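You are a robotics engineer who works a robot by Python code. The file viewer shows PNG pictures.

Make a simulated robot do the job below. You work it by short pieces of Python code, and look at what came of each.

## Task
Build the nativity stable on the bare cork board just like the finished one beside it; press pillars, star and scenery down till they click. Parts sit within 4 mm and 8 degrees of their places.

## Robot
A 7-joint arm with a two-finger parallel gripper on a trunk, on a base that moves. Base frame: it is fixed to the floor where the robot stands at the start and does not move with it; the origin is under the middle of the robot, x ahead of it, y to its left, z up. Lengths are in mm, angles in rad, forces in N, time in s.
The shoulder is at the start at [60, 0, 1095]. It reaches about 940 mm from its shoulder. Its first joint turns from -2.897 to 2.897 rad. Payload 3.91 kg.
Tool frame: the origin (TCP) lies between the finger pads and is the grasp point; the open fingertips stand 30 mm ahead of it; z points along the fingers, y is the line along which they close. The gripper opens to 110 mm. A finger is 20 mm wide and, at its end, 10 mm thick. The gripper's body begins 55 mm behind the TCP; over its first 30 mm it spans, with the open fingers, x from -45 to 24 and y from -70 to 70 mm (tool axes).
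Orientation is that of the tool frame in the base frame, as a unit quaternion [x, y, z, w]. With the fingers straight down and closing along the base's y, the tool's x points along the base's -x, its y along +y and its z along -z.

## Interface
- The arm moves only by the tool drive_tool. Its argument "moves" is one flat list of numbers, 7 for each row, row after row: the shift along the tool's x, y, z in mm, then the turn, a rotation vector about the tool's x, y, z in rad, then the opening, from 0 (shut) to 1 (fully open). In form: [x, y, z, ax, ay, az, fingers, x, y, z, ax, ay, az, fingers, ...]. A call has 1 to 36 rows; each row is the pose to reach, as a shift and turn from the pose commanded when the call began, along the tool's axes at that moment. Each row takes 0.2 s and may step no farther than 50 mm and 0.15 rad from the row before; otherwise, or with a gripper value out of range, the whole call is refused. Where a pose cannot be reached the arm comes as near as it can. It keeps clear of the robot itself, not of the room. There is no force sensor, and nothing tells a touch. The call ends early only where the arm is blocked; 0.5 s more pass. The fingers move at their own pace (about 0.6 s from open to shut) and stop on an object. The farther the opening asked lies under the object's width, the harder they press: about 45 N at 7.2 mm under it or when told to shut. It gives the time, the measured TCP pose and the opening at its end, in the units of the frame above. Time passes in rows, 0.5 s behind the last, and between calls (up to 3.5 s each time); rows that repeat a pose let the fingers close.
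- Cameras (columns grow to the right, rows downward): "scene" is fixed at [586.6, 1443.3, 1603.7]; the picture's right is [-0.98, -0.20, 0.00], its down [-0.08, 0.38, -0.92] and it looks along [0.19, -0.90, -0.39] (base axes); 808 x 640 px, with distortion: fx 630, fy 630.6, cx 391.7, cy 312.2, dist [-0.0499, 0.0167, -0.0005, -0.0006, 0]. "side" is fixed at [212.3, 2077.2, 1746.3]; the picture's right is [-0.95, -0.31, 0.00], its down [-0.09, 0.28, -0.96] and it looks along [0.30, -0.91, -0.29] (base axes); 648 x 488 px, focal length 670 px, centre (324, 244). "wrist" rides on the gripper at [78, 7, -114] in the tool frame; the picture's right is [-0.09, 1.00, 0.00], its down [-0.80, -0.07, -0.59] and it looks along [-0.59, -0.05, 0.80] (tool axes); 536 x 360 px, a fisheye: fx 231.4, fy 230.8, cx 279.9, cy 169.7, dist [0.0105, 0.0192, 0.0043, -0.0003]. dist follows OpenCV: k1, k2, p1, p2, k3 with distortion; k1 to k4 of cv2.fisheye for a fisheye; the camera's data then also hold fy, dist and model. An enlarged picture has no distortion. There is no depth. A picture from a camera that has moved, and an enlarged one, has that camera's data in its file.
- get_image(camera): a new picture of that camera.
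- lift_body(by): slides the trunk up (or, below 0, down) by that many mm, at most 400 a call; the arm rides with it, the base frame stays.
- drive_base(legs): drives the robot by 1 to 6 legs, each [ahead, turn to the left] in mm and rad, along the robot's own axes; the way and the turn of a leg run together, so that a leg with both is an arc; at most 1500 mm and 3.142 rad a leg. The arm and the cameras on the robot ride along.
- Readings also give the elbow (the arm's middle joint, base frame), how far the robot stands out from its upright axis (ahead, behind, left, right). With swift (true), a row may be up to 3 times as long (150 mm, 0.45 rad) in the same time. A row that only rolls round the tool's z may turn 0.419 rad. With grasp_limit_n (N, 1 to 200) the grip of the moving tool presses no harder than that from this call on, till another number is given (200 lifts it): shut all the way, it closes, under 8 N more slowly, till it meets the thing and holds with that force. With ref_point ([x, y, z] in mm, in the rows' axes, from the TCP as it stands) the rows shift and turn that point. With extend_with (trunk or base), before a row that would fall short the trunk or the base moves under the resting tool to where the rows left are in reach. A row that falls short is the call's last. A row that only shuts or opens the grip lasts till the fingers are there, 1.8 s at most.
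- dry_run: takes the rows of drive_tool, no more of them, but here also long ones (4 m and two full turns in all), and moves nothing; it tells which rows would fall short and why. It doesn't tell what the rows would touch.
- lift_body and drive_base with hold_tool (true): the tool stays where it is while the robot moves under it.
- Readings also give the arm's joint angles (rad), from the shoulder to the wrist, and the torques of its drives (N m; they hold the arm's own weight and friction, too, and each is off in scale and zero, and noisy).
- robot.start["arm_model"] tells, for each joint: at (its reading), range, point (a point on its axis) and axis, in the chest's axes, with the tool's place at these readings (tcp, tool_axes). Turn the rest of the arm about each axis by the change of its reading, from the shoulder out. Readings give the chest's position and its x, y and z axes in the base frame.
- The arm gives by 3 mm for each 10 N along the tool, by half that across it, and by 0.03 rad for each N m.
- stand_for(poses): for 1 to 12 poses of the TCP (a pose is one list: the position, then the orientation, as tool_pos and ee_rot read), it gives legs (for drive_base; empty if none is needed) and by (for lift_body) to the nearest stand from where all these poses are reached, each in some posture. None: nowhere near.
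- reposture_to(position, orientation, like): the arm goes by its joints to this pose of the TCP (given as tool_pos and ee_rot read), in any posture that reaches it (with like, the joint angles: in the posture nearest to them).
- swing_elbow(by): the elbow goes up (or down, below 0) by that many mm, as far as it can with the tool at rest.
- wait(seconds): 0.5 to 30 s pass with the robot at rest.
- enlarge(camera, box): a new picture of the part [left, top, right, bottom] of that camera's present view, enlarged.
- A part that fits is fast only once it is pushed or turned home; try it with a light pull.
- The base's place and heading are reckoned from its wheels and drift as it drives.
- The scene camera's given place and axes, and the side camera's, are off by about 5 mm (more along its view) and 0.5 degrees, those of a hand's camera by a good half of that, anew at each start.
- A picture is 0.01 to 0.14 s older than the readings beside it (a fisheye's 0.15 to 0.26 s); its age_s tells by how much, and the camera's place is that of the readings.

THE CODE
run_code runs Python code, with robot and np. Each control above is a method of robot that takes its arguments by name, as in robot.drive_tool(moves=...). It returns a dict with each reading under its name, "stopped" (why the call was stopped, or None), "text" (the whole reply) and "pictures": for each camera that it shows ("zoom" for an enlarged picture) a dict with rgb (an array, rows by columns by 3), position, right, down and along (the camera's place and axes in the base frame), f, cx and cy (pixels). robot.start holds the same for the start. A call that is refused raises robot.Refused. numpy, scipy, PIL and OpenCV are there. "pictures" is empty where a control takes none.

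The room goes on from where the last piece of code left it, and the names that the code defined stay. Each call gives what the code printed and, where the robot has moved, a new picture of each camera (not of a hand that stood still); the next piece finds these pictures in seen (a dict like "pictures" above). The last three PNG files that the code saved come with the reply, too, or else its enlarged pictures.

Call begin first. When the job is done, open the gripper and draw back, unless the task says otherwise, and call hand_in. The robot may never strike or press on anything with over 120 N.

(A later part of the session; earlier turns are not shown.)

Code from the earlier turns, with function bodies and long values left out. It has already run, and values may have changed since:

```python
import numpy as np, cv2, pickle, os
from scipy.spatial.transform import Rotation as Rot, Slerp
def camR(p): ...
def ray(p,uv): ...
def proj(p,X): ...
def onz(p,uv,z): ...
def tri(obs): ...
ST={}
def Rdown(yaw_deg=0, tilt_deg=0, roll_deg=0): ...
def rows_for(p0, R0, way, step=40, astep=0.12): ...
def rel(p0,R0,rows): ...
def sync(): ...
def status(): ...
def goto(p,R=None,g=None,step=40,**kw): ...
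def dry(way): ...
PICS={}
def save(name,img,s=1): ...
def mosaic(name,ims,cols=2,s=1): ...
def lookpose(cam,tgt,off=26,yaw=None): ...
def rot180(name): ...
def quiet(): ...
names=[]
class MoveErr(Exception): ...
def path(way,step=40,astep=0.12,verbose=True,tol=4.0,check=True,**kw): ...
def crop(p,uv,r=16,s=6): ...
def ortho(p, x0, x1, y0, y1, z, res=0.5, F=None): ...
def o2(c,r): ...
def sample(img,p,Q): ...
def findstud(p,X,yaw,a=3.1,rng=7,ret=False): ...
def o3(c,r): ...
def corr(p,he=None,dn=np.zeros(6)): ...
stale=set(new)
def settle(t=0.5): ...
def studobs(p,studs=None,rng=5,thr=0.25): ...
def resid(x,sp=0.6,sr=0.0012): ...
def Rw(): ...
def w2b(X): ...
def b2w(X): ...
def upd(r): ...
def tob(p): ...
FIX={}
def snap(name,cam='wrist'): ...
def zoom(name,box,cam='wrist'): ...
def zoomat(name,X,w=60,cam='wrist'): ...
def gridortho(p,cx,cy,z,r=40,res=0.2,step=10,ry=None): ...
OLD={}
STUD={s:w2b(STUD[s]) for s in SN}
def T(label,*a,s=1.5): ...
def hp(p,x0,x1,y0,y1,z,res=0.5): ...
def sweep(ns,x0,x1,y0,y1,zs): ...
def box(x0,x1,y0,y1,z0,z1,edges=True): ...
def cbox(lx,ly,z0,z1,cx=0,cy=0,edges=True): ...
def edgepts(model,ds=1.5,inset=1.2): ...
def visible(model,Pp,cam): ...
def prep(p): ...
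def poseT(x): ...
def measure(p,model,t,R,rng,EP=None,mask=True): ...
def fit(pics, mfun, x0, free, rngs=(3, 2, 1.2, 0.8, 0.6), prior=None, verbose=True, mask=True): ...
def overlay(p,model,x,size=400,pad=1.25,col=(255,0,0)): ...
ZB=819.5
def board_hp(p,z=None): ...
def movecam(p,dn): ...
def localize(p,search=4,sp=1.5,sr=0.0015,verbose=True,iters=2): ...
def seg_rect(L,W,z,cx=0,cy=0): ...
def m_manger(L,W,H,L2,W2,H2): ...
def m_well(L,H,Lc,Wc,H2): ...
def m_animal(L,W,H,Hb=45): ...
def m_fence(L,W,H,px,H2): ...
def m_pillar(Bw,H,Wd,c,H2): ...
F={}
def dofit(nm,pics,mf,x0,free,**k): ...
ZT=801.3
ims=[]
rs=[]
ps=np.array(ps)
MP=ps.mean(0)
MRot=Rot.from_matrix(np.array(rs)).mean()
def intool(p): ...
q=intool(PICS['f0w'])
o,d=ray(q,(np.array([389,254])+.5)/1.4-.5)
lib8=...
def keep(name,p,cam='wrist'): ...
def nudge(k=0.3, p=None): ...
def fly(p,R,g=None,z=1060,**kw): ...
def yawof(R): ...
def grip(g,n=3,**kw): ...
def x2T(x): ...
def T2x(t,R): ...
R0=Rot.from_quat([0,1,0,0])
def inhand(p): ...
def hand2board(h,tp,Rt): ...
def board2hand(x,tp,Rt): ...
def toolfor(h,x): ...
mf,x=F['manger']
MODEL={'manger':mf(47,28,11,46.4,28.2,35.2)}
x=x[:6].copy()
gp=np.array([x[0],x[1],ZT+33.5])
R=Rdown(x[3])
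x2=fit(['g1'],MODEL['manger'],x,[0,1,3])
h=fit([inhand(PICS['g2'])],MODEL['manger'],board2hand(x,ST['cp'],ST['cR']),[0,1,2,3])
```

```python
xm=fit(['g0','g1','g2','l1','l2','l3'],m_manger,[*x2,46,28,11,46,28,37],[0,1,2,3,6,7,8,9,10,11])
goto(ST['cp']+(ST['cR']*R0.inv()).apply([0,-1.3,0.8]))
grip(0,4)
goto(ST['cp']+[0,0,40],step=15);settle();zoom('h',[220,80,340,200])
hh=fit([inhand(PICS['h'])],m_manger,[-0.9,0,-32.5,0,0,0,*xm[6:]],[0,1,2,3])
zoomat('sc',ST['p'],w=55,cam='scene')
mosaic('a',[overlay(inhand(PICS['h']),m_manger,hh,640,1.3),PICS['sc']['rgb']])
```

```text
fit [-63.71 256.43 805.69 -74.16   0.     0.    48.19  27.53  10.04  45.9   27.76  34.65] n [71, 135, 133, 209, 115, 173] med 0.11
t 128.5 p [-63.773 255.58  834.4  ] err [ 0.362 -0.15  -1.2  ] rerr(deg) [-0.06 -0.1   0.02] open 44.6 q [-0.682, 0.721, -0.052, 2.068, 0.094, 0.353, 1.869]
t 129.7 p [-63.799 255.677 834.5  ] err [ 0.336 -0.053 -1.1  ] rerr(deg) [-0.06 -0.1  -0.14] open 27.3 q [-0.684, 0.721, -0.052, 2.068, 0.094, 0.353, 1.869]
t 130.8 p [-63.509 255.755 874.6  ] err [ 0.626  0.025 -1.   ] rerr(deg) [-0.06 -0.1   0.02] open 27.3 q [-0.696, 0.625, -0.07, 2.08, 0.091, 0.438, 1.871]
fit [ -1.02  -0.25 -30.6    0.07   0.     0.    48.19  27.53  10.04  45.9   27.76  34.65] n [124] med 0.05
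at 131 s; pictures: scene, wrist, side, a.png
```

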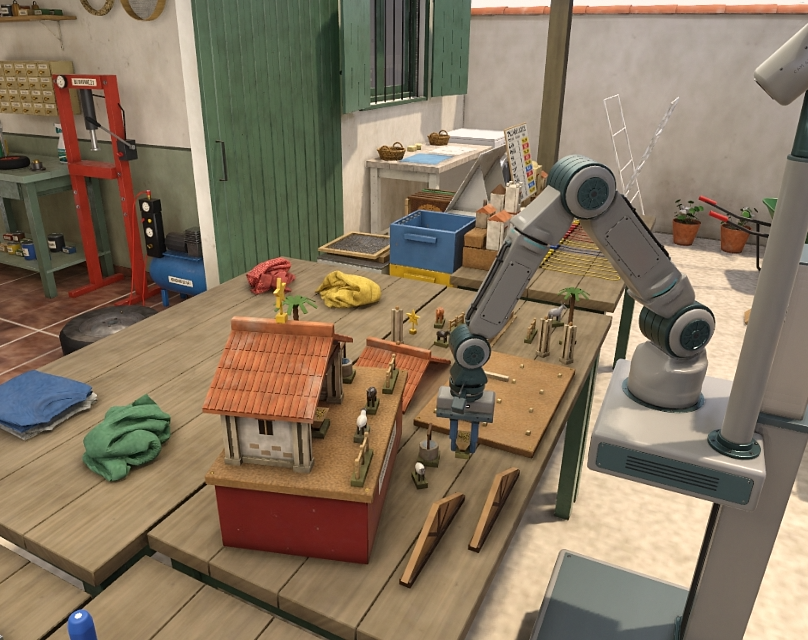

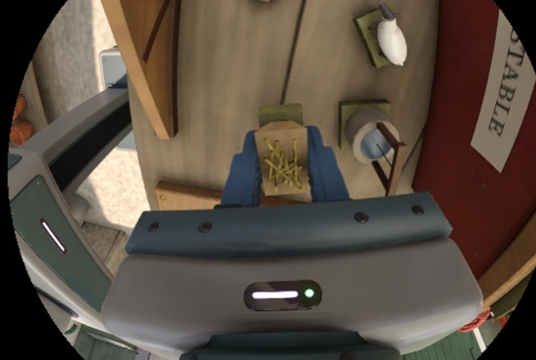

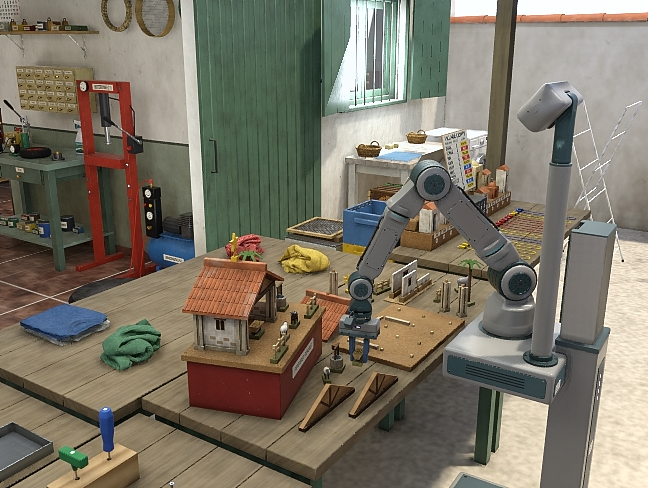

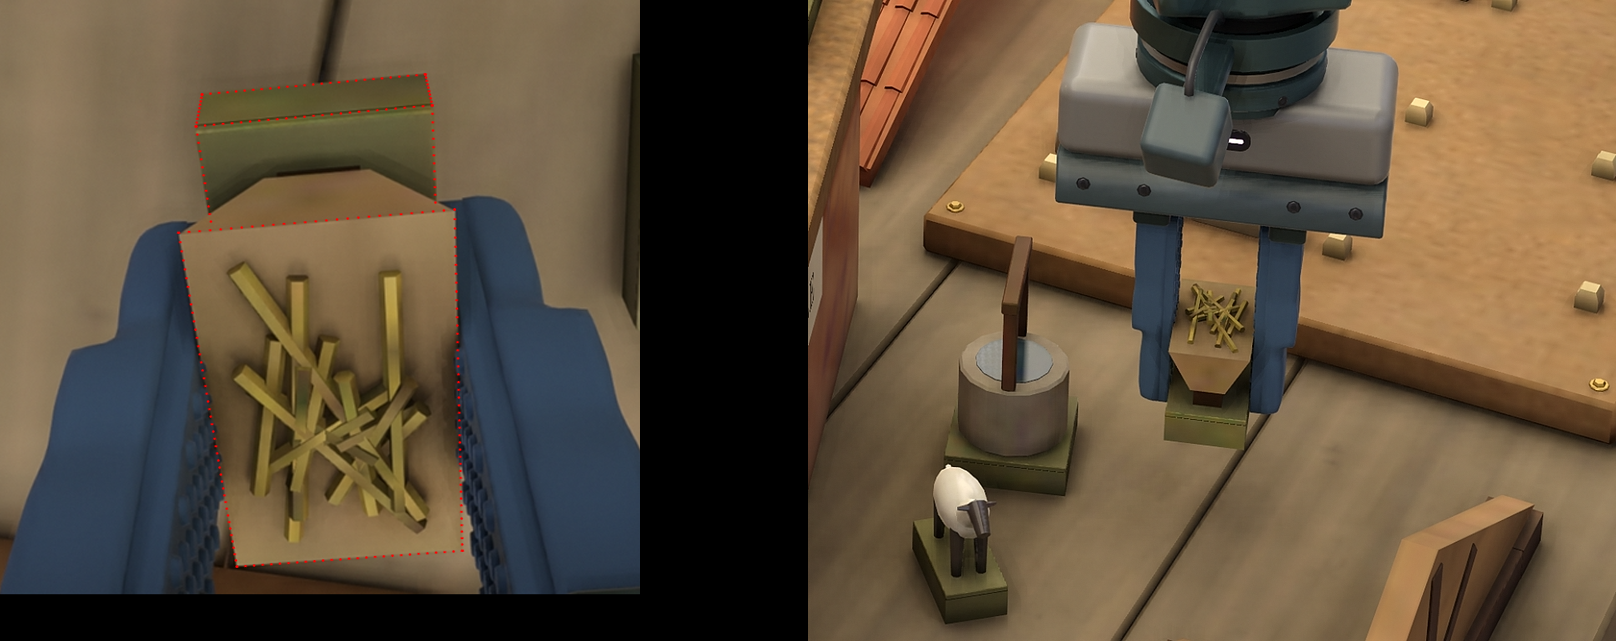

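```python
hh=fit([inhand(PICS['h'])],m_manger,[0.2,0,-33.3,0,0,0,49,28,10.2,46.6,28.2,35.3],[0,1,3,6,7,8,9,10,11],prior={10:0.05,9:0.3})
H=hh[:6].copy();MODEL['manger']=m_manger(*hh[6:])
def hover(target,h,gap=13,iters=2,box=(170,20,390,240)):
    # target: part pose on the board; puts the part 'gap' above it, by the cork texture
    tg=np.array(target,float);tg[2]+=gap
    for it in range(iters):
        settle();zoom('hv',box);q=localize('hv')
        x=hand2board(h,q['tp'],Rot.from_quat(q['tq']));e=tg-x;e[3]=(e[3]+180)%360-180
        print('part',x.round(2),'to go',e.round(2))
        nudge(1.0,q)
        if np.abs(e[:2]).max()<0.35 and abs(e[2])<1 and np.abs(e[3:]).max()<0.4: break
        p_,R_=toolfor(h,tg);goto(p_,R_,verbose=False)
    return q
tg=[STUD['manger'][0],STUD['manger'][1],ZB,-90,0,0]
p_,R_=toolfor(H,tg)
fly(p_+[0,0,13],R_,z=930)
q=hover(tg,H,iters=3)
zoomat('sc',ST['p']-[0,0,20],w=55,cam='scene')
mosaic('a',[overlay(q,MODEL['manger'],np.array(tg),640,1.8),PICS['sc']['rgb']])
```

```text
fit [  0.23  -0.32 -33.3    0.15   0.     0.    48.87  28.23  10.05  46.35  28.21  35.66] n [125] med 0.03
t 134.1 p [-57.387   0.048 866.4  ] err [-0.633 -0.143  0.6  ] rerr(deg) [-0.21 -0.27  0.05] open 27.3 q [-0.11, 0.546, -0.105, 2.347, 0.202, 0.251, 1.41]
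loc n 197 d [ 2.11  0.6  -0.98] [-0.02 -0.05  0.06] med px 0.08
part [-54.78   0.19 832.1  -89.85   0.3   -0.22] to go [-2.29 -0.23  0.4  -0.15 -0.3   0.22]
loc n 203 d [ 1.04  0.17 -0.28] [-0.   -0.01  0.01] med px 0.07
part [-56.72  -0.29 832.61 -89.86   0.07   0.21] to go [-0.35  0.26 -0.11 -0.14 -0.07 -0.21]
at 136 s; pictures: scene, wrist, side, a.png
```

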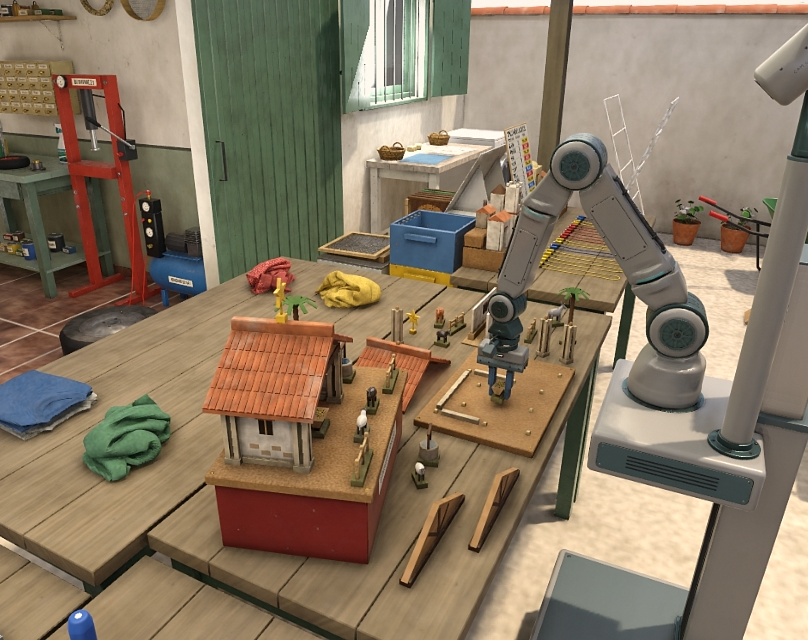

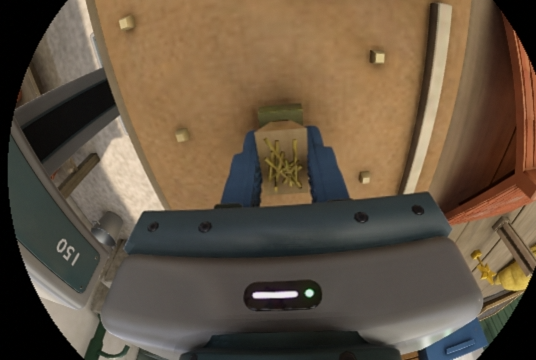

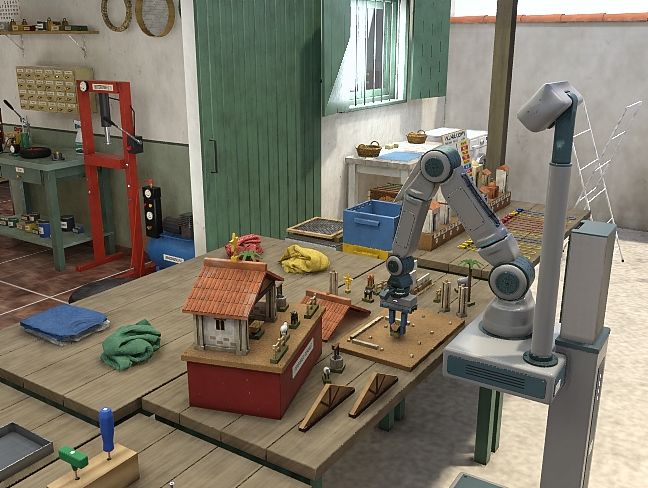

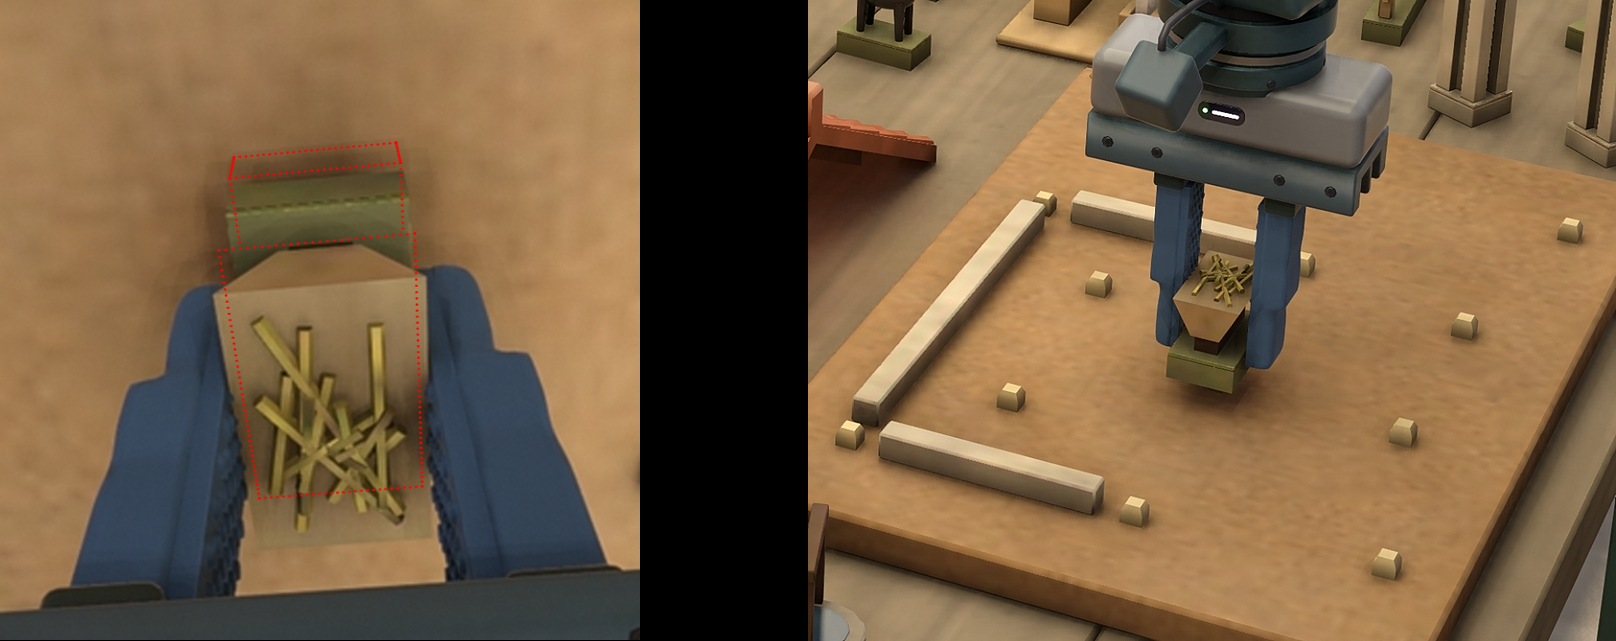

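```python
def pressto(target,h,gaps,box=(170,20,390,240),model=None,step=4):
    out=[]
    for g in gaps:
        t=np.array(target,float);t[2]+=g;p_,R_=toolfor(h,t)
        goto(p_,R_,step=step,tol=None,verbose=False,check=False);settle();zoom('pr',box);q=localize('pr',verbose=False)
        x=hand2board(h,q['tp'],Rot.from_quat(q['tq']));d=x-np.array(target);d[3]=(d[3]+180)%360-180
        print('cmd gap %.1f'%g,'part-target',d.round(2),'F~%.0f'%((d[2]-g)/0.3),'read z %.1f'%(ST['p'][2]-p_[2]+g),'loc',q['loc'],'tq',ST['r']['joint torques'][1:4:2])
        out.append(d)
    return out
o=pressto(tg,H,[6,3,1,-1,-3,-5])
zoomat('sc',ST['p']-[0,0,20],w=55,cam='scene')
mosaic('a',[overlay('pr',MODEL['manger'],np.array(tg),640,1.5),PICS['sc']['rgb']])
```

```text
cmd gap 6.0 part-target [ 0.18  0.16  5.67 -0.35 -0.37  0.  ] F~-1 read z 6.1 loc True tq [-14.84, -3.03]
cmd gap 3.0 part-target [ 0.23 -0.15  3.37 -0.35 -0.37 -0.08] F~1 read z 4.4 loc True tq [-14.08, -2.76]
cmd gap 1.0 part-target [ 0.23 -0.27  1.13 -0.35 -0.38 -0.07] F~0 read z 1.2 loc True tq [-14.66, -3.0]
cmd gap -1.0 part-target [ 0.09 -0.54 -0.1  -0.35 -0.06 -0.04] F~3 read z -0.9 loc True tq [-13.51, -3.34]
cmd gap -3.0 part-target [ 0.08 -0.54 -0.11 -0.35 -0.11 -0.03] F~10 read z -0.9 loc True tq [-11.25, -2.48]
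cmd gap -5.0 part-target [ 0.07 -0.53 -0.1  -0.36 -0.08 -0.05] F~16 read z -0.9 loc True tq [-9.94, -1.55]
at 142 s; pictures: scene, wrist, side, a.png
```

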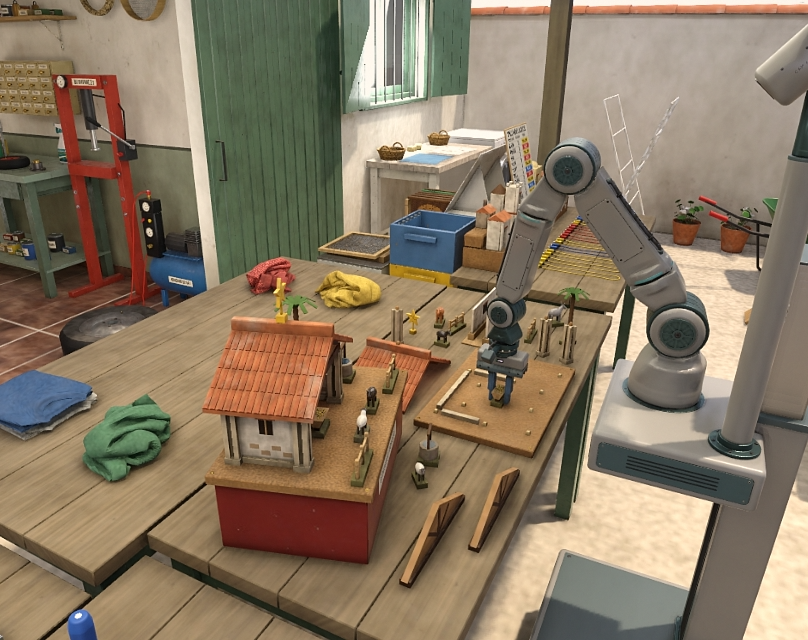

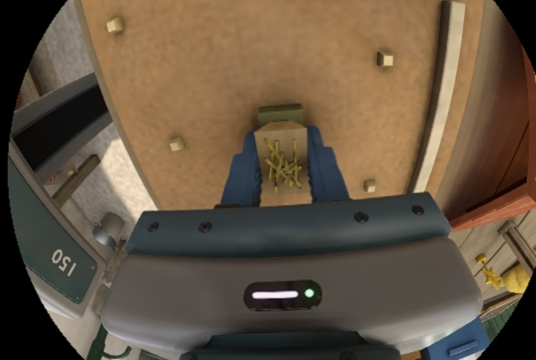

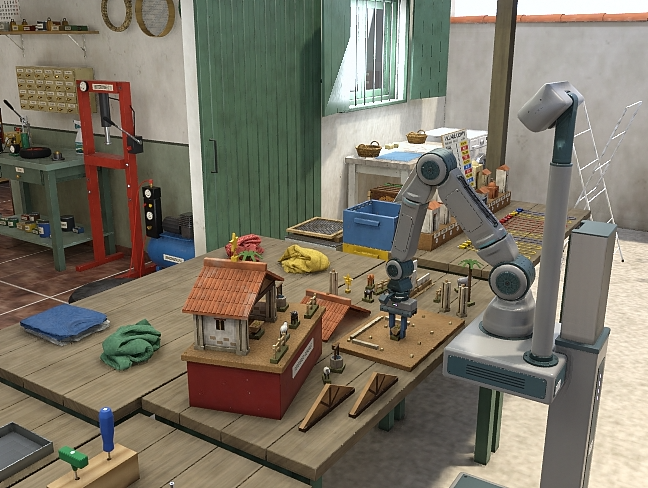

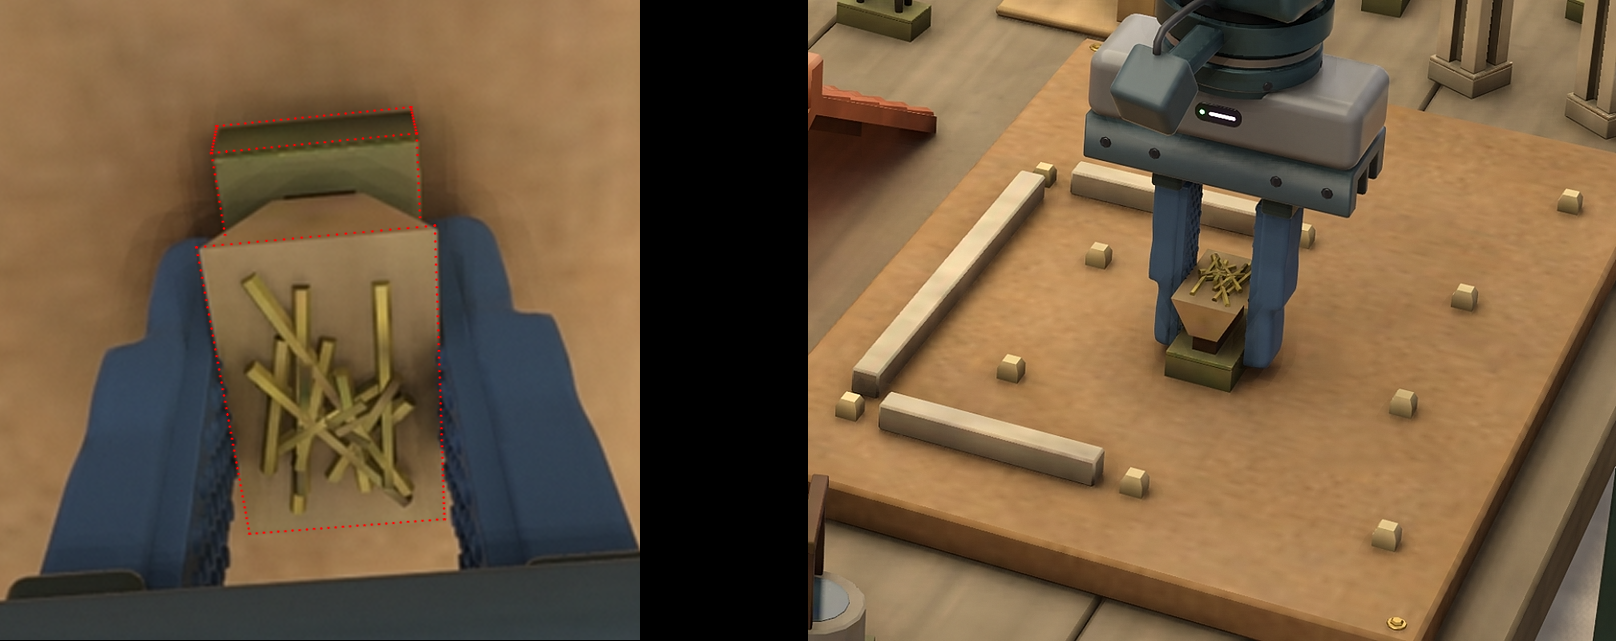

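```python
o=pressto(tg,H,[-7,-9,-3,0,1,2])
hh2=fit([inhand(PICS['pr'])],MODEL['manger'],H,[0,1,3])
```

```text
cmd gap -7.0 part-target [ 0.08 -0.54 -0.11 -0.34 -0.08 -0.04] F~23 read z -0.9 loc True tq [-8.29, -1.47]
cmd gap -9.0 part-target [ 0.08 -0.54 -0.13 -0.36 -0.06 -0.05] F~30 read z -0.9 loc True tq [-6.49, -0.42]
cmd gap -3.0 part-target [ 0.08 -0.54 -0.12 -0.35 -0.12 -0.03] F~10 read z -0.9 loc True tq [-11.74, -2.74]
cmd gap 0.0 part-target [ 0.07 -0.53 -0.1  -0.34 -0.07 -0.04] F~-0 read z -0.9 loc True tq [-13.98, -3.1]
cmd gap 1.0 part-target [ 0.06 -0.54 -0.11 -0.34 -0.09 -0.04] F~-4 read z -0.9 loc True tq [-16.36, -3.83]
cmd gap 2.0 part-target [ 0.32 -0.36  1.99 -0.34 -0.37  0.01] F~-0 read z 2.5 loc True tq [-14.17, -2.76]
fit [  0.13  -0.38 -33.3    0.02   0.     0.  ] n [110] med 0.07
at 148 s; pictures: scene, wrist, side, 257_zoom.png, 260_zoom.png, 263_zoom.png
```

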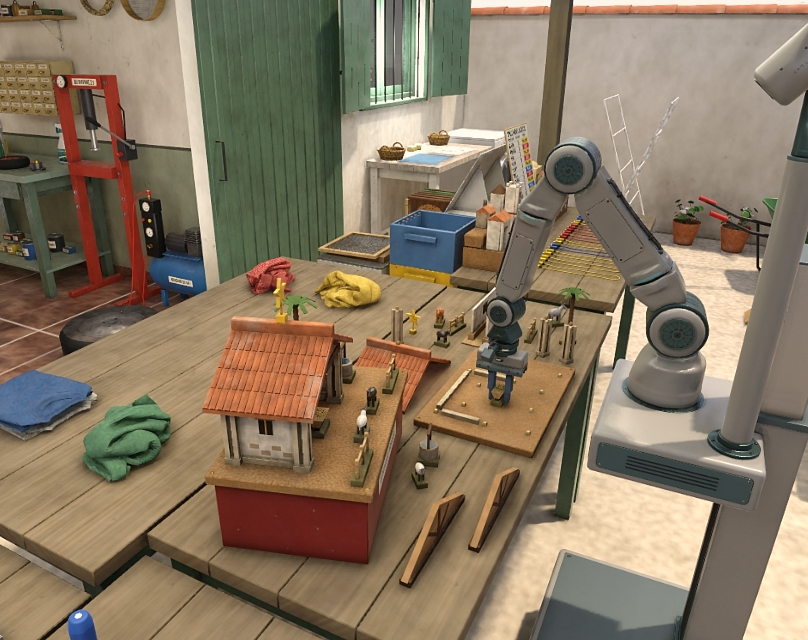

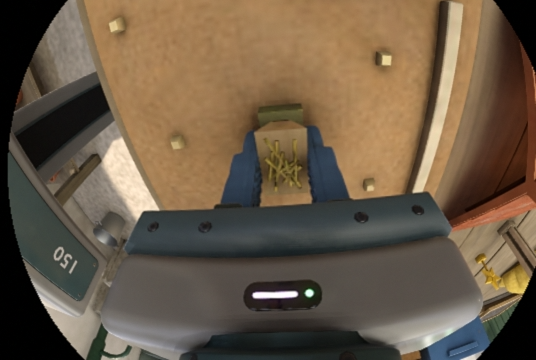

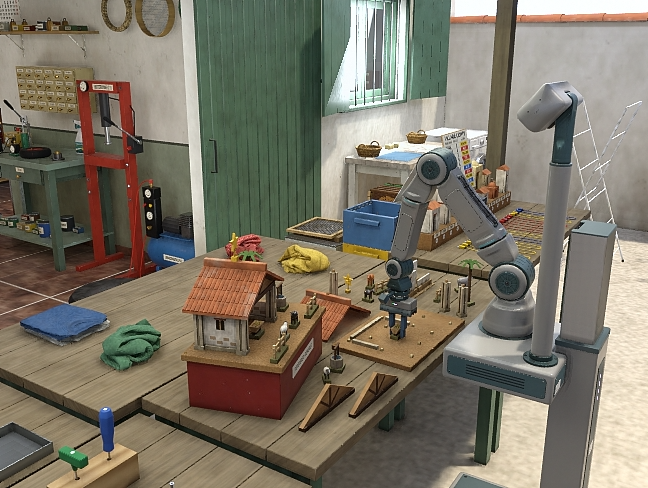

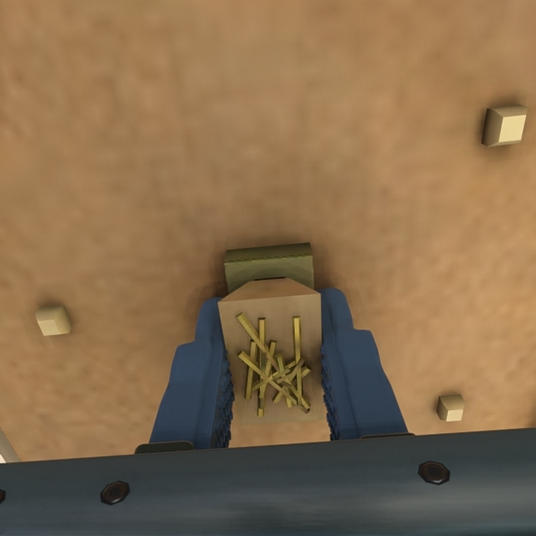

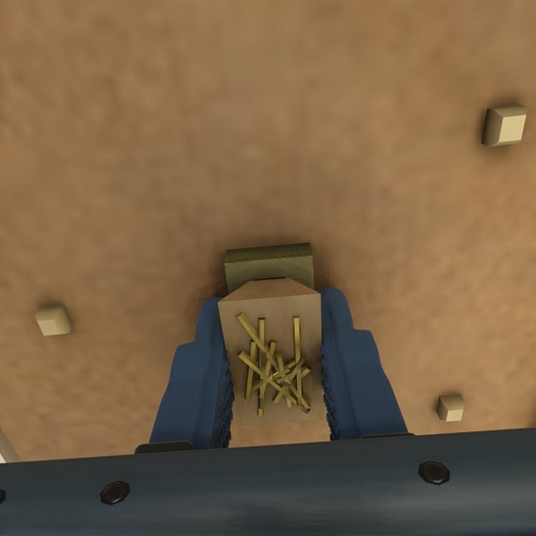

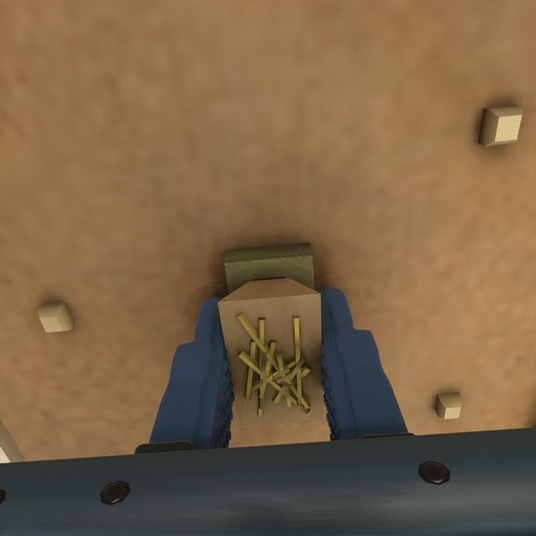

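```python
o=pressto(tg,H,[-2,-7,0.8,-6,-0.5])
grip(42/110,3)
goto(ST['cp']+[0,0,60],step=20);settle();zoom('pl',[170,20,390,240]);q=localize('pl')
x=fit([q],MODEL['manger'],tg,[0,1,2,3])
save('a',overlay(q,MODEL['manger'],x,400,1.5))
```

```text
cmd gap -2.0 part-target [ 0.09 -0.4  -0.24 -0.36 -0.26 -0.04] F~6 read z -1.0 loc True tq [-13.02, -2.59]
cmd gap -7.0 part-target [ 0.14 -0.41 -0.29 -0.38 -0.16 -0.03] F~22 read z -1.1 loc True tq [-8.43, -1.18]
cmd gap 0.8 part-target [ 0.25 -0.35  0.84 -0.35 -0.38 -0.  ] F~0 read z 1.0 loc True tq [-14.25, -2.88]
cmd gap -6.0 part-target [ 0.11 -0.32 -0.29 -0.37 -0.15 -0.03] F~19 read z 0.8 loc True tq [-9.36, -1.45]
cmd gap -0.5 part-target [ 0.12 -0.3  -0.15 -0.36 -0.38 -0.02] F~1 read z 1.0 loc True tq [-14.26, -2.96]
t 154.4 p [-57.413   0.145 853.6  ] err [-0.659 -0.047  1.3  ] rerr(deg) [-0.13  0.39 -0.36] open 42.1 q [-0.094, 0.583, -0.093, 2.342, 0.223, 0.23, 1.396]
t 155.5 p [-58.473   0.997 912.2  ] err [-1.719  0.806 -0.1  ] rerr(deg) [-0.13  0.39 -0.36] open 42.1 q [-0.136, 0.414, -0.141, 2.347, 0.145, 0.394, 1.47]
loc n 282 d [ 0.38 -0.73  0.02] [-0.04 -0.01  0.04] med px 0.07
fit [-57.05  -0.34 818.77 -90.53   0.     0.  ] n [155] med 0.1
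at 156 s; pictures: scene, wrist, side, a.png
```

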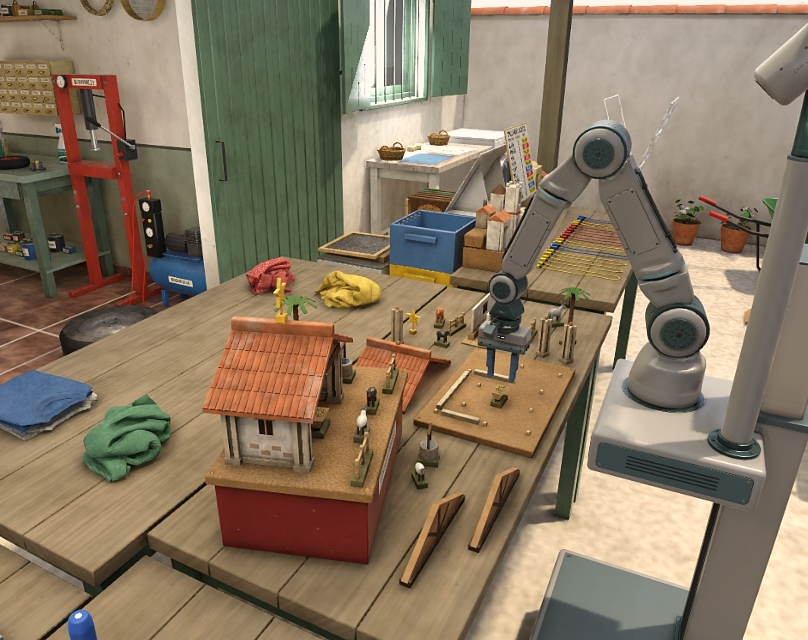

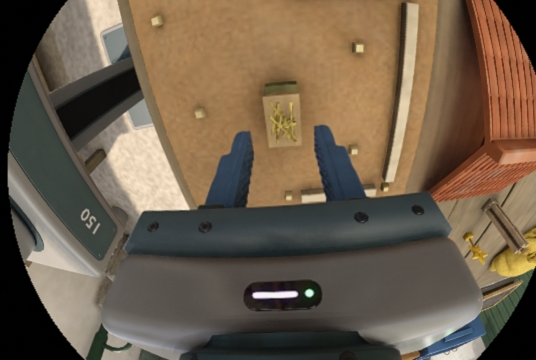

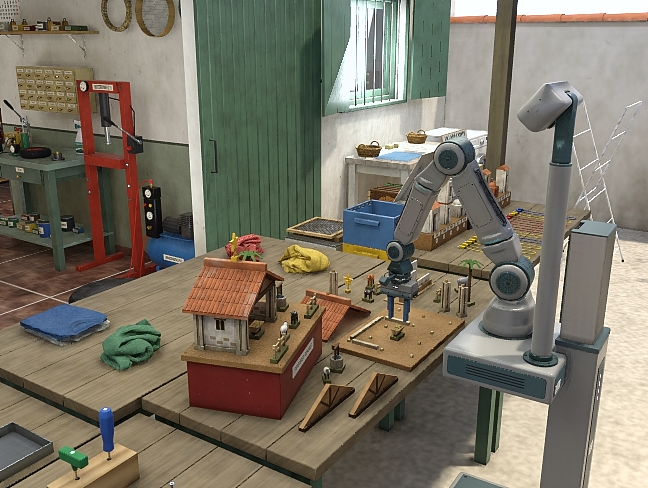

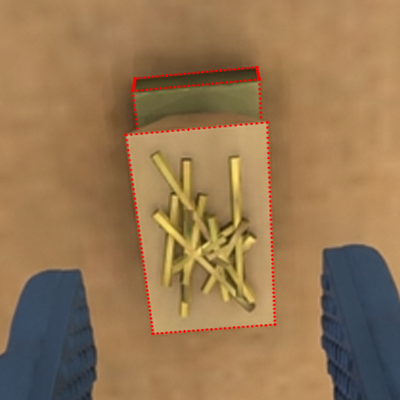

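```python
p_,R_=toolfor(H,tg);nudge(1.0,q)
goto(p_+[0,0,0.3],R_,step=20);grip(0,4)
settle();zoom('pr',[170,20,390,240]);q=localize('pr');print(hand2board(H,q['tp'],Rot.from_quat(q['tq']))-tg, q['tp']-ST['cp'])
goto(ST['cp']+[0,0,0.8],tol=None);settle();zoom('pr',[170,20,390,240]);q=localize('pr');print(hand2board(H,q['tp'],Rot.from_quat(q['tq']))-tg, q['tp']-ST['cp'])
goto(ST['cp']+[0,0,16],step=4,tol=None);settle();zoom('h',[220,80,340,200])
hh2=fit([inhand(PICS['h'])],MODEL['manger'],H,[0,1,2,3]);H=hh2
q=hover(tg,H,iters=3)
o=pressto(tg,H,[4,2,1,0.5,0,-0.5,-1,-2,-4,-8,-2,0,0.6])
save('a',overlay('pr',MODEL['manger'],np.array(tg),300,1.5))
```

```text
t 157.0 p [-56.693   0.547 852.8  ] err [ 0.061  0.356 -0.3  ] rerr(deg) [0.16 0.02 0.21] open 42.1 q [-0.079, 0.581, -0.072, 2.344, 0.194, 0.222, 1.415]
t 158.1 p [-58.236   1.269 853.   ] err [-1.482  1.077 -0.1  ] rerr(deg) [0.16 0.02 0.05] open 27.2 q [-0.073, 0.581, -0.07, 2.347, 0.195, 0.218, 1.414]
loc n 168 d [ 0.93 -0.35 -0.48] [0.11 0.08 0.08] med px 0.1
[0.188 0.747 0.069 0.096 0.006 0.25 ] [ 0.184  0.602 -0.23 ]
t 158.9 p [-58.332   1.242 852.9  ] err [-1.578  1.051 -1.   ] rerr(deg) [ 0.09 -0.07  0.05] open 27.2 q [-0.073, 0.581, -0.068, 2.347, 0.195, 0.218, 1.412]
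loc n 169 d [ 0.92 -0.43 -0.37] [ 0.06 -0.    0.07] med px 0.09
[0.143 0.755 0.062 0.088 0.093 0.295] [ 0.089  0.584 -1.037]
t 160.6 p [-57.087   0.855 869.   ] err [-0.334  0.663 -0.9  ] rerr(deg) [0.14 0.18 0.05] open 27.2 q [-0.093, 0.536, -0.091, 2.347, 0.187, 0.265, 1.419]
fit [  1.31  -0.31 -33.47  -0.23   0.     0.  ] n [123] med 0.05
loc n 206 d [ 0.93 -0.38 -0.71] [ 0.02 -0.05  0.08] med px 0.08
part [-55.9   -0.87 835.36 -90.23  -0.05   0.16] to go [-1.17  0.83 -2.86  0.23  0.05 -0.16]
loc n 202 d [ 1.23  1.18 -0.58] [ 0.1  -0.02  0.01] med px 0.08
part [-57.94  -0.78 832.82 -89.98   0.09  -0.03] to go [ 0.87  0.74 -0.32 -0.02 -0.09  0.03]
loc n 202 d [ 1.14  0.04 -0.21] [ 0.09 -0.03  0.02] med px 0.07
part [-57.42   0.61 832.68 -89.97   0.09  -0.01] to go [ 0.35 -0.65 -0.18 -0.03 -0.09  0.01]
cmd gap 4.0 part-target [-0.04 -0.3   4.03  0.03  0.09 -0.01] F~0 read z 4.6 loc True tq [-14.74, -2.98]
cmd gap 2.0 part-target [ 0.41 -0.06  2.3   0.03  0.09  0.01] F~1 read z 2.8 loc True tq [-14.79, -2.99]
cmd gap 1.0 part-target [ 0.42 -0.05  1.17  0.03  0.07 -0.  ] F~1 read z 1.0 loc True tq [-14.58, -3.03]
cmd gap 0.5 part-target [ 0.41 -0.05  1.17  0.03  0.08 -0.01] F~2 read z 1.0 loc True tq [-14.56, -3.05]
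cmd gap 0.0 part-target [ 0.13 -0.33 -0.1  -0.01  0.09  0.19] F~-0 read z -0.1 loc True tq [-15.43, -3.64]
cmd gap -0.5 part-target [ 0.14 -0.33 -0.11 -0.02  0.12  0.16] F~1 read z -0.2 loc True tq [-14.62, -4.02]
cmd gap -1.0 part-target [ 0.14 -0.33 -0.11 -0.02  0.14  0.16] F~3 read z -0.2 loc True tq [-13.83, -3.31]
cmd gap -2.0 part-target [ 0.15 -0.33 -0.13 -0.05  0.13  0.14] F~6 read z -0.2 loc True tq [-12.74, -4.12]
cmd gap -4.0 part-target [ 0.14 -0.34 -0.13 -0.04  0.16  0.12] F~13 read z -0.2 loc True tq [-11.28, -2.42]
cmd gap -8.0 part-target [ 0.15 -0.34 -0.14 -0.07  0.15  0.12] F~26 read z -0.2 loc True tq [-9.08, -2.53]
cmd gap -2.0 part-target [ 0.14 -0.35 -0.12 -0.08  0.15  0.12] F~6 read z -0.2 loc True tq [-12.72, -3.11]
cmd gap 0.0 part-target [ 0.15 -0.35 -0.12 -0.09  0.14  0.13] F~-0 read z -0.2 loc True tq [-15.62, -4.5]
cmd gap 0.6 part-target [ 0.15 -0.36 -0.14 -0.11  0.1   0.07] F~-2 read z -0.2 loc True tq [-15.81, -5.07]
at 177 s; pictures: scene, wrist, side, a.png
```

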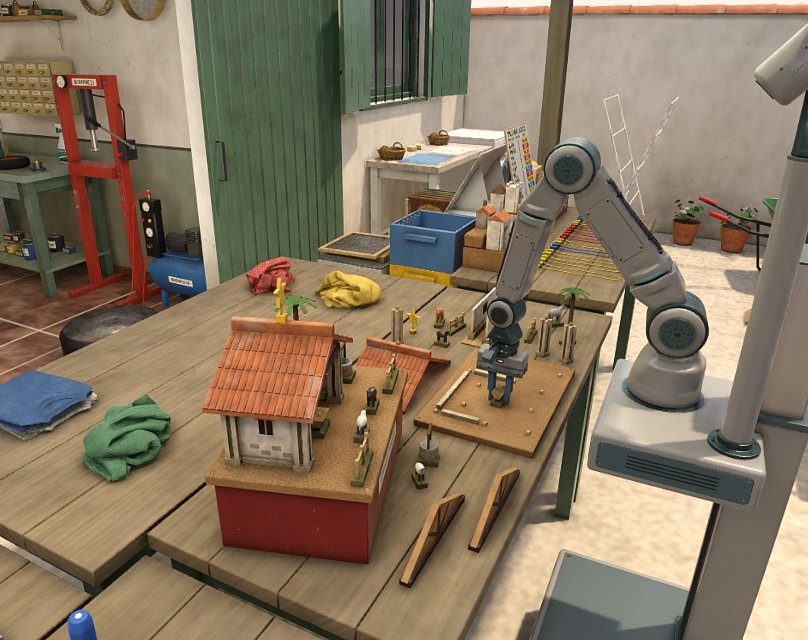

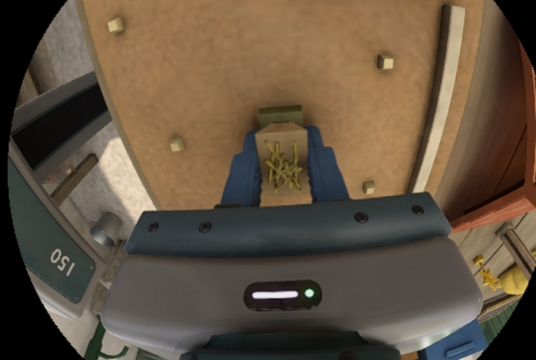

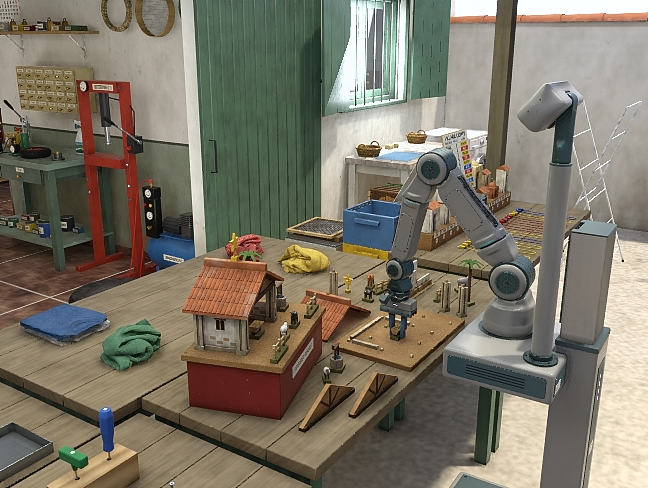

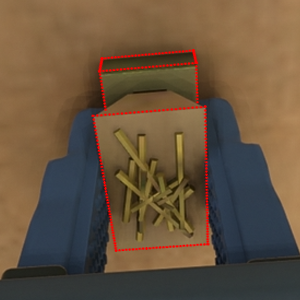

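```python
o=pressto(tg,H,[-1.5])
grip(42/110,3,tol=None)
goto(ST['cp']+[0,0,60],step=20);settle();zoom('pl',[170,20,390,240]);q=localize('pl')
x=fit([q],MODEL['manger'],tg,[0,1,2,3]);nudge(1.0,q)
DONE={'manger':x}
for nm,X,yaw in [('ox',[265,-394,835],-76),('ox',[265,-394,835],104),('goat',[201,-261,835],-5),('pil3',[310,-205,915],0),('star',[308,-296,850],0),('pil4',[235,185,915],0),('roof',[220,-20,900],0),('fence2',[203,-376,835],-100),('donkey',[-40,-530,835],40)]:
    print(nm,end=': ');dry([(X,Rdown(yaw))])
fly([-50,-500,1130],Rdown(0),z=1130);settle();zoom('r4',[190,0,370,180]);save('a',PICS['r4']['rgb'],1.5)
```

```text
cmd gap -1.5 part-target [ 0.15 -0.36 -0.12 -0.12  0.09  0.07] F~5 read z -0.2 loc True tq [-14.17, -4.57]
t 178.4 p [-57.305   2.039 851.4  ] err [-0.537  0.762 -0.073] rerr(deg) [-0.07 -0.09 -0.01] open 42.0 q [-0.084, 0.585, -0.077, 2.346, 0.201, 0.215, 1.408]
t 179.5 p [-58.962   2.419 911.7  ] err [-2.194  1.142  0.227] rerr(deg) [-0.07 -0.09 -0.17] open 42.0 q [-0.154, 0.414, -0.154, 2.353, 0.168, 0.382, 1.445]
loc n 282 d [ 1.09  0.03 -0.11] [ 0.07 -0.01  0.02] med px 0.07
fit [-57.11  -0.62 818.76 -90.08   0.     0.  ] n [155] med 0.1
ox: would fall short: row 1 (row 1: the arm is stretched; short by 47.0 mm and 0.017 rad; no clear posture reaches the last pose from here; it does with the base 200.0 mm ahead and 0.0 to the left; it does with the tool turned by [-0.384, -0.367, 0.0] rad about the base axes; with extend_with the robot looks for a place from which the rows are in reach)
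ox: would fall short: row 1 (row 1: joint 7 at its end (1 is at the shoulder); short by 94.0 mm and 0.524 rad; no clear posture reaches the last pose from here; it does with the base 200.0 mm ahead and 0.0 to the left; it does with the tool turned by [-0.384, -0.367, 0.0] rad about the base axes; with extend_with the robot looks for a place from which the rows are in reach)
goat: every row is in reach
pil3: would fall short: row 1 (row 1: the arm is stretched; short by 11.0 mm and 0.035 rad; no clear posture reaches the last pose from here; it does with the base 100.0 mm ahead and 0.0 to the left; it does with the tool turned by [-0.14, -0.506, 0.0] rad about the base axes; with extend_with the robot looks for a place from which the rows are in reach)
star: would fall short: row 1 (row 1: the arm is stretched; short by 41.0 mm and 0.14 rad; no clear posture reaches the last pose from here; it does with the base 100.0 mm ahead and 0.0 to the left; it does with the tool turned by [-0.14, -0.506, 0.0] rad about the base axes; with extend_with the robot looks for a place from which the rows are in reach)
pil4: every row is in reach
roof: every row is in reach
fence2: every row is in reach
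donkey: every row is in reach
t 184.4 p [ -50.695 -500.438 1130.7  ] err [-0.695 -0.438  0.7  ] rerr(deg) [0.08 0.24 0.35] open 42.0 q [0.749, 0.67, -0.37, 1.145, 0.229, 1.37, -1.082]
at 185 s; pictures: scene, wrist, side, a.png
```

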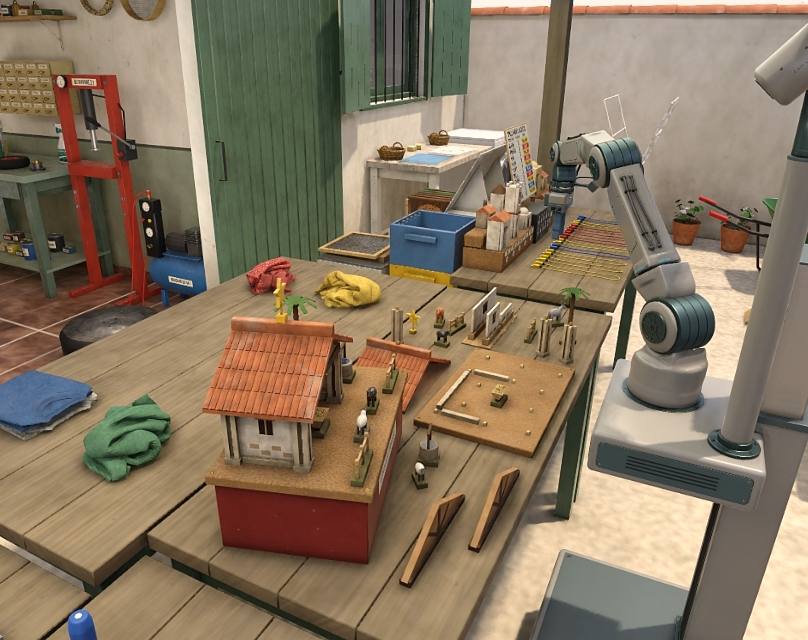

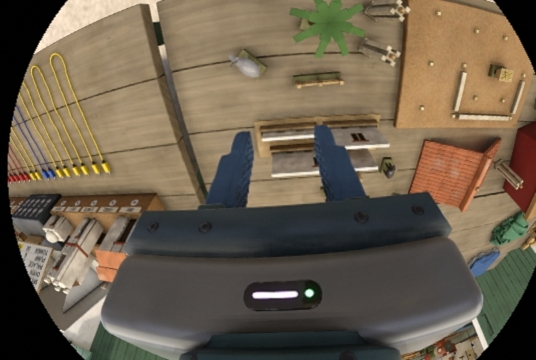

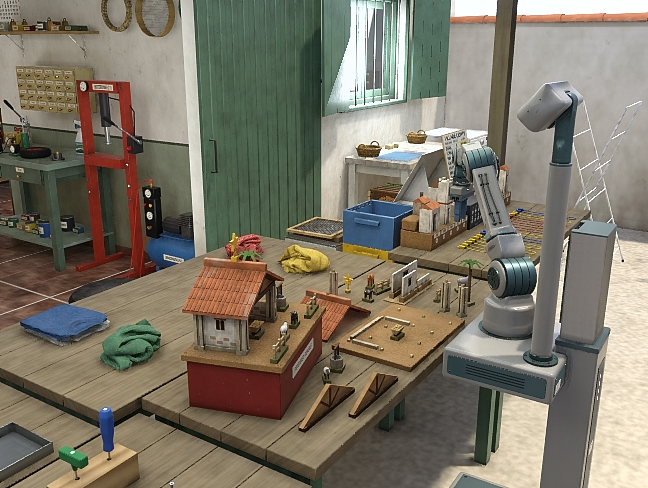

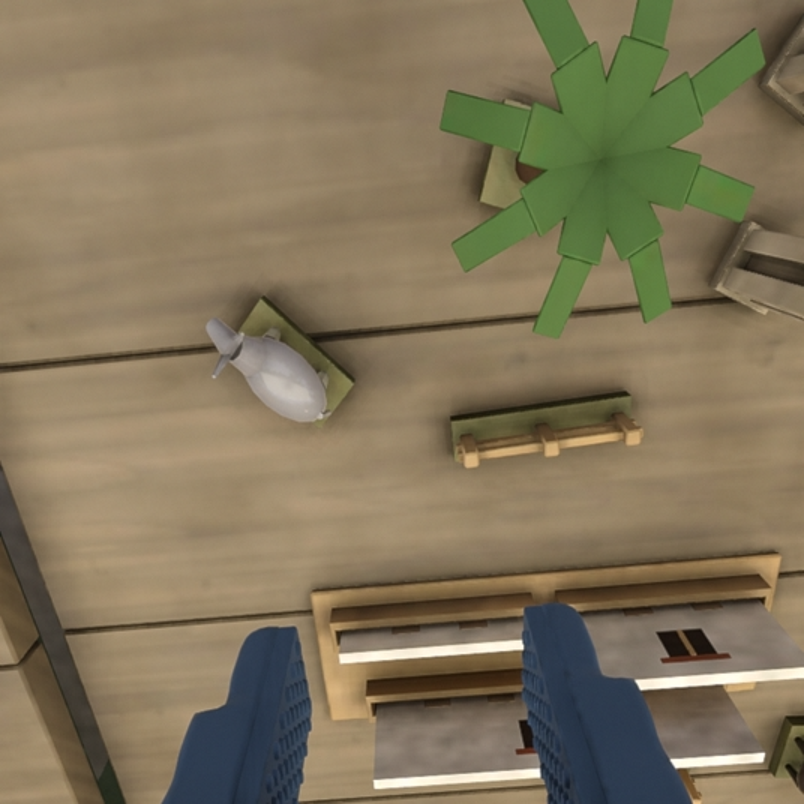

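```python
fly([-70,-420,1150],Rdown(0),z=1150,g=1);settle();zoom('r5',[170,0,390,220]);localize('r5')
T('crown centre','r1',(63,375),'r4',(603,160))
T('leaf a','r1',(204,404),'r4',(750,203))
T('leaf b','r1',(60,205),'r4',(655,-5))
T('leaf c','r1',(157,493),'r4',(656,318))
T('leaf d','r1',(171,289),'r4',(760,45))
T('leaf knee','r1',(127,402),'r4',(693,180))
def PZ(n,uvs,z,s=1.5,off=(0,0)): return np.array([onz(PICS[n],(np.array(u)-off+.5)/s-.5,z) for u in uvs])
X=PZ('r4',[(262,299),(352,384),(324,420)],811.3);print(X)
c=(X[0]+X[2])/2;d=X[0]-X[1]
ims=[]
dofit('donkey',['r4','r5'],m_animal,[c[0],c[1],ZT,np.degrees(np.arctan2(d[1],d[0])),0,0,60,24,10,55],[0,1,3,6,7])
def m_palm(L,H): return [cbox(L,L,0,H),cbox(11,11,H,170,edges=False)]
dofit('palm',['r1','r5'],m_palm,[-125,-436,ZT,-20,0,0,36,10],[0,1,3,6])
mosaic('a',ims,cols=4);save('b',PICS['r5']['rgb'],1.5)
for nm,X in [('sheep',[-137,5]),('goat',[-137,-90]),('fL',[-157,100]),('fR',[-157,-195])]:
    print(nm,end=': ');dry([([*X,900],Rdown(-90)),([*X,850],Rdown(-90))])
```

```text
t 186.3 p [ -69.598 -420.395 1150.1  ] err [ 0.402 -0.395  0.1  ] rerr(deg) [-0.26  0.2   0.24] open 109.7 q [0.623, 0.438, -0.38, 1.466, 0.161, 1.269, -1.007]
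loc n 185 d [1.41 0.1  0.54] [ 0.01  0.03 -0.06] med px 0.06
crown centre [-125.1 -438.4  960.4] [0.5 0.5]
leaf a [-111.8 -395.4  960. ] [0.1 0.1]
leaf b [-164.  -425.9  951.8] [4.5 4.5]
leaf c [ -84.2 -419.1  958.5] [0. 0.]
leaf d [-145.7 -398.   959. ] [1. 1.]
leaf knee [-118.1 -416.1  973.2] [1.1 1.1]
[[ -85.555 -563.871  811.3  ]
 [ -45.576 -526.39   811.3  ]
 [ -30.079 -542.564  811.3  ]]
donkey fit [ -57.15 -553.95  801.3  -135.84    0.      0.     56.27   22.18   10.     55.  ] n [61, 126] med 0.24
palm fit [-124.03 -438.12  801.3   -18.25    0.      0.     36.27   10.  ] n [118, 35] med 0.17
sheep: would fall short: row 1, 2 (row 1: joint 4 at its end (1 is at the shoulder); short by 42.0 mm and 0.122 rad; the last pose is in reach with the trunk moved by 50.0 mm; with extend_with the robot looks for a place from which the rows are in reach)
goat: every row is in reach
fL: would fall short: row 1, 2 (row 1: joint 4 at its end (1 is at the shoulder); short by 133.0 mm and 0.349 rad; the last pose is in reach with the trunk moved by 50.0 mm; with extend_with the robot looks for a place from which the rows are in reach)
fR: every row is in reach
at 187 s; pictures: scene, wrist, side, a.png, b.png
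```

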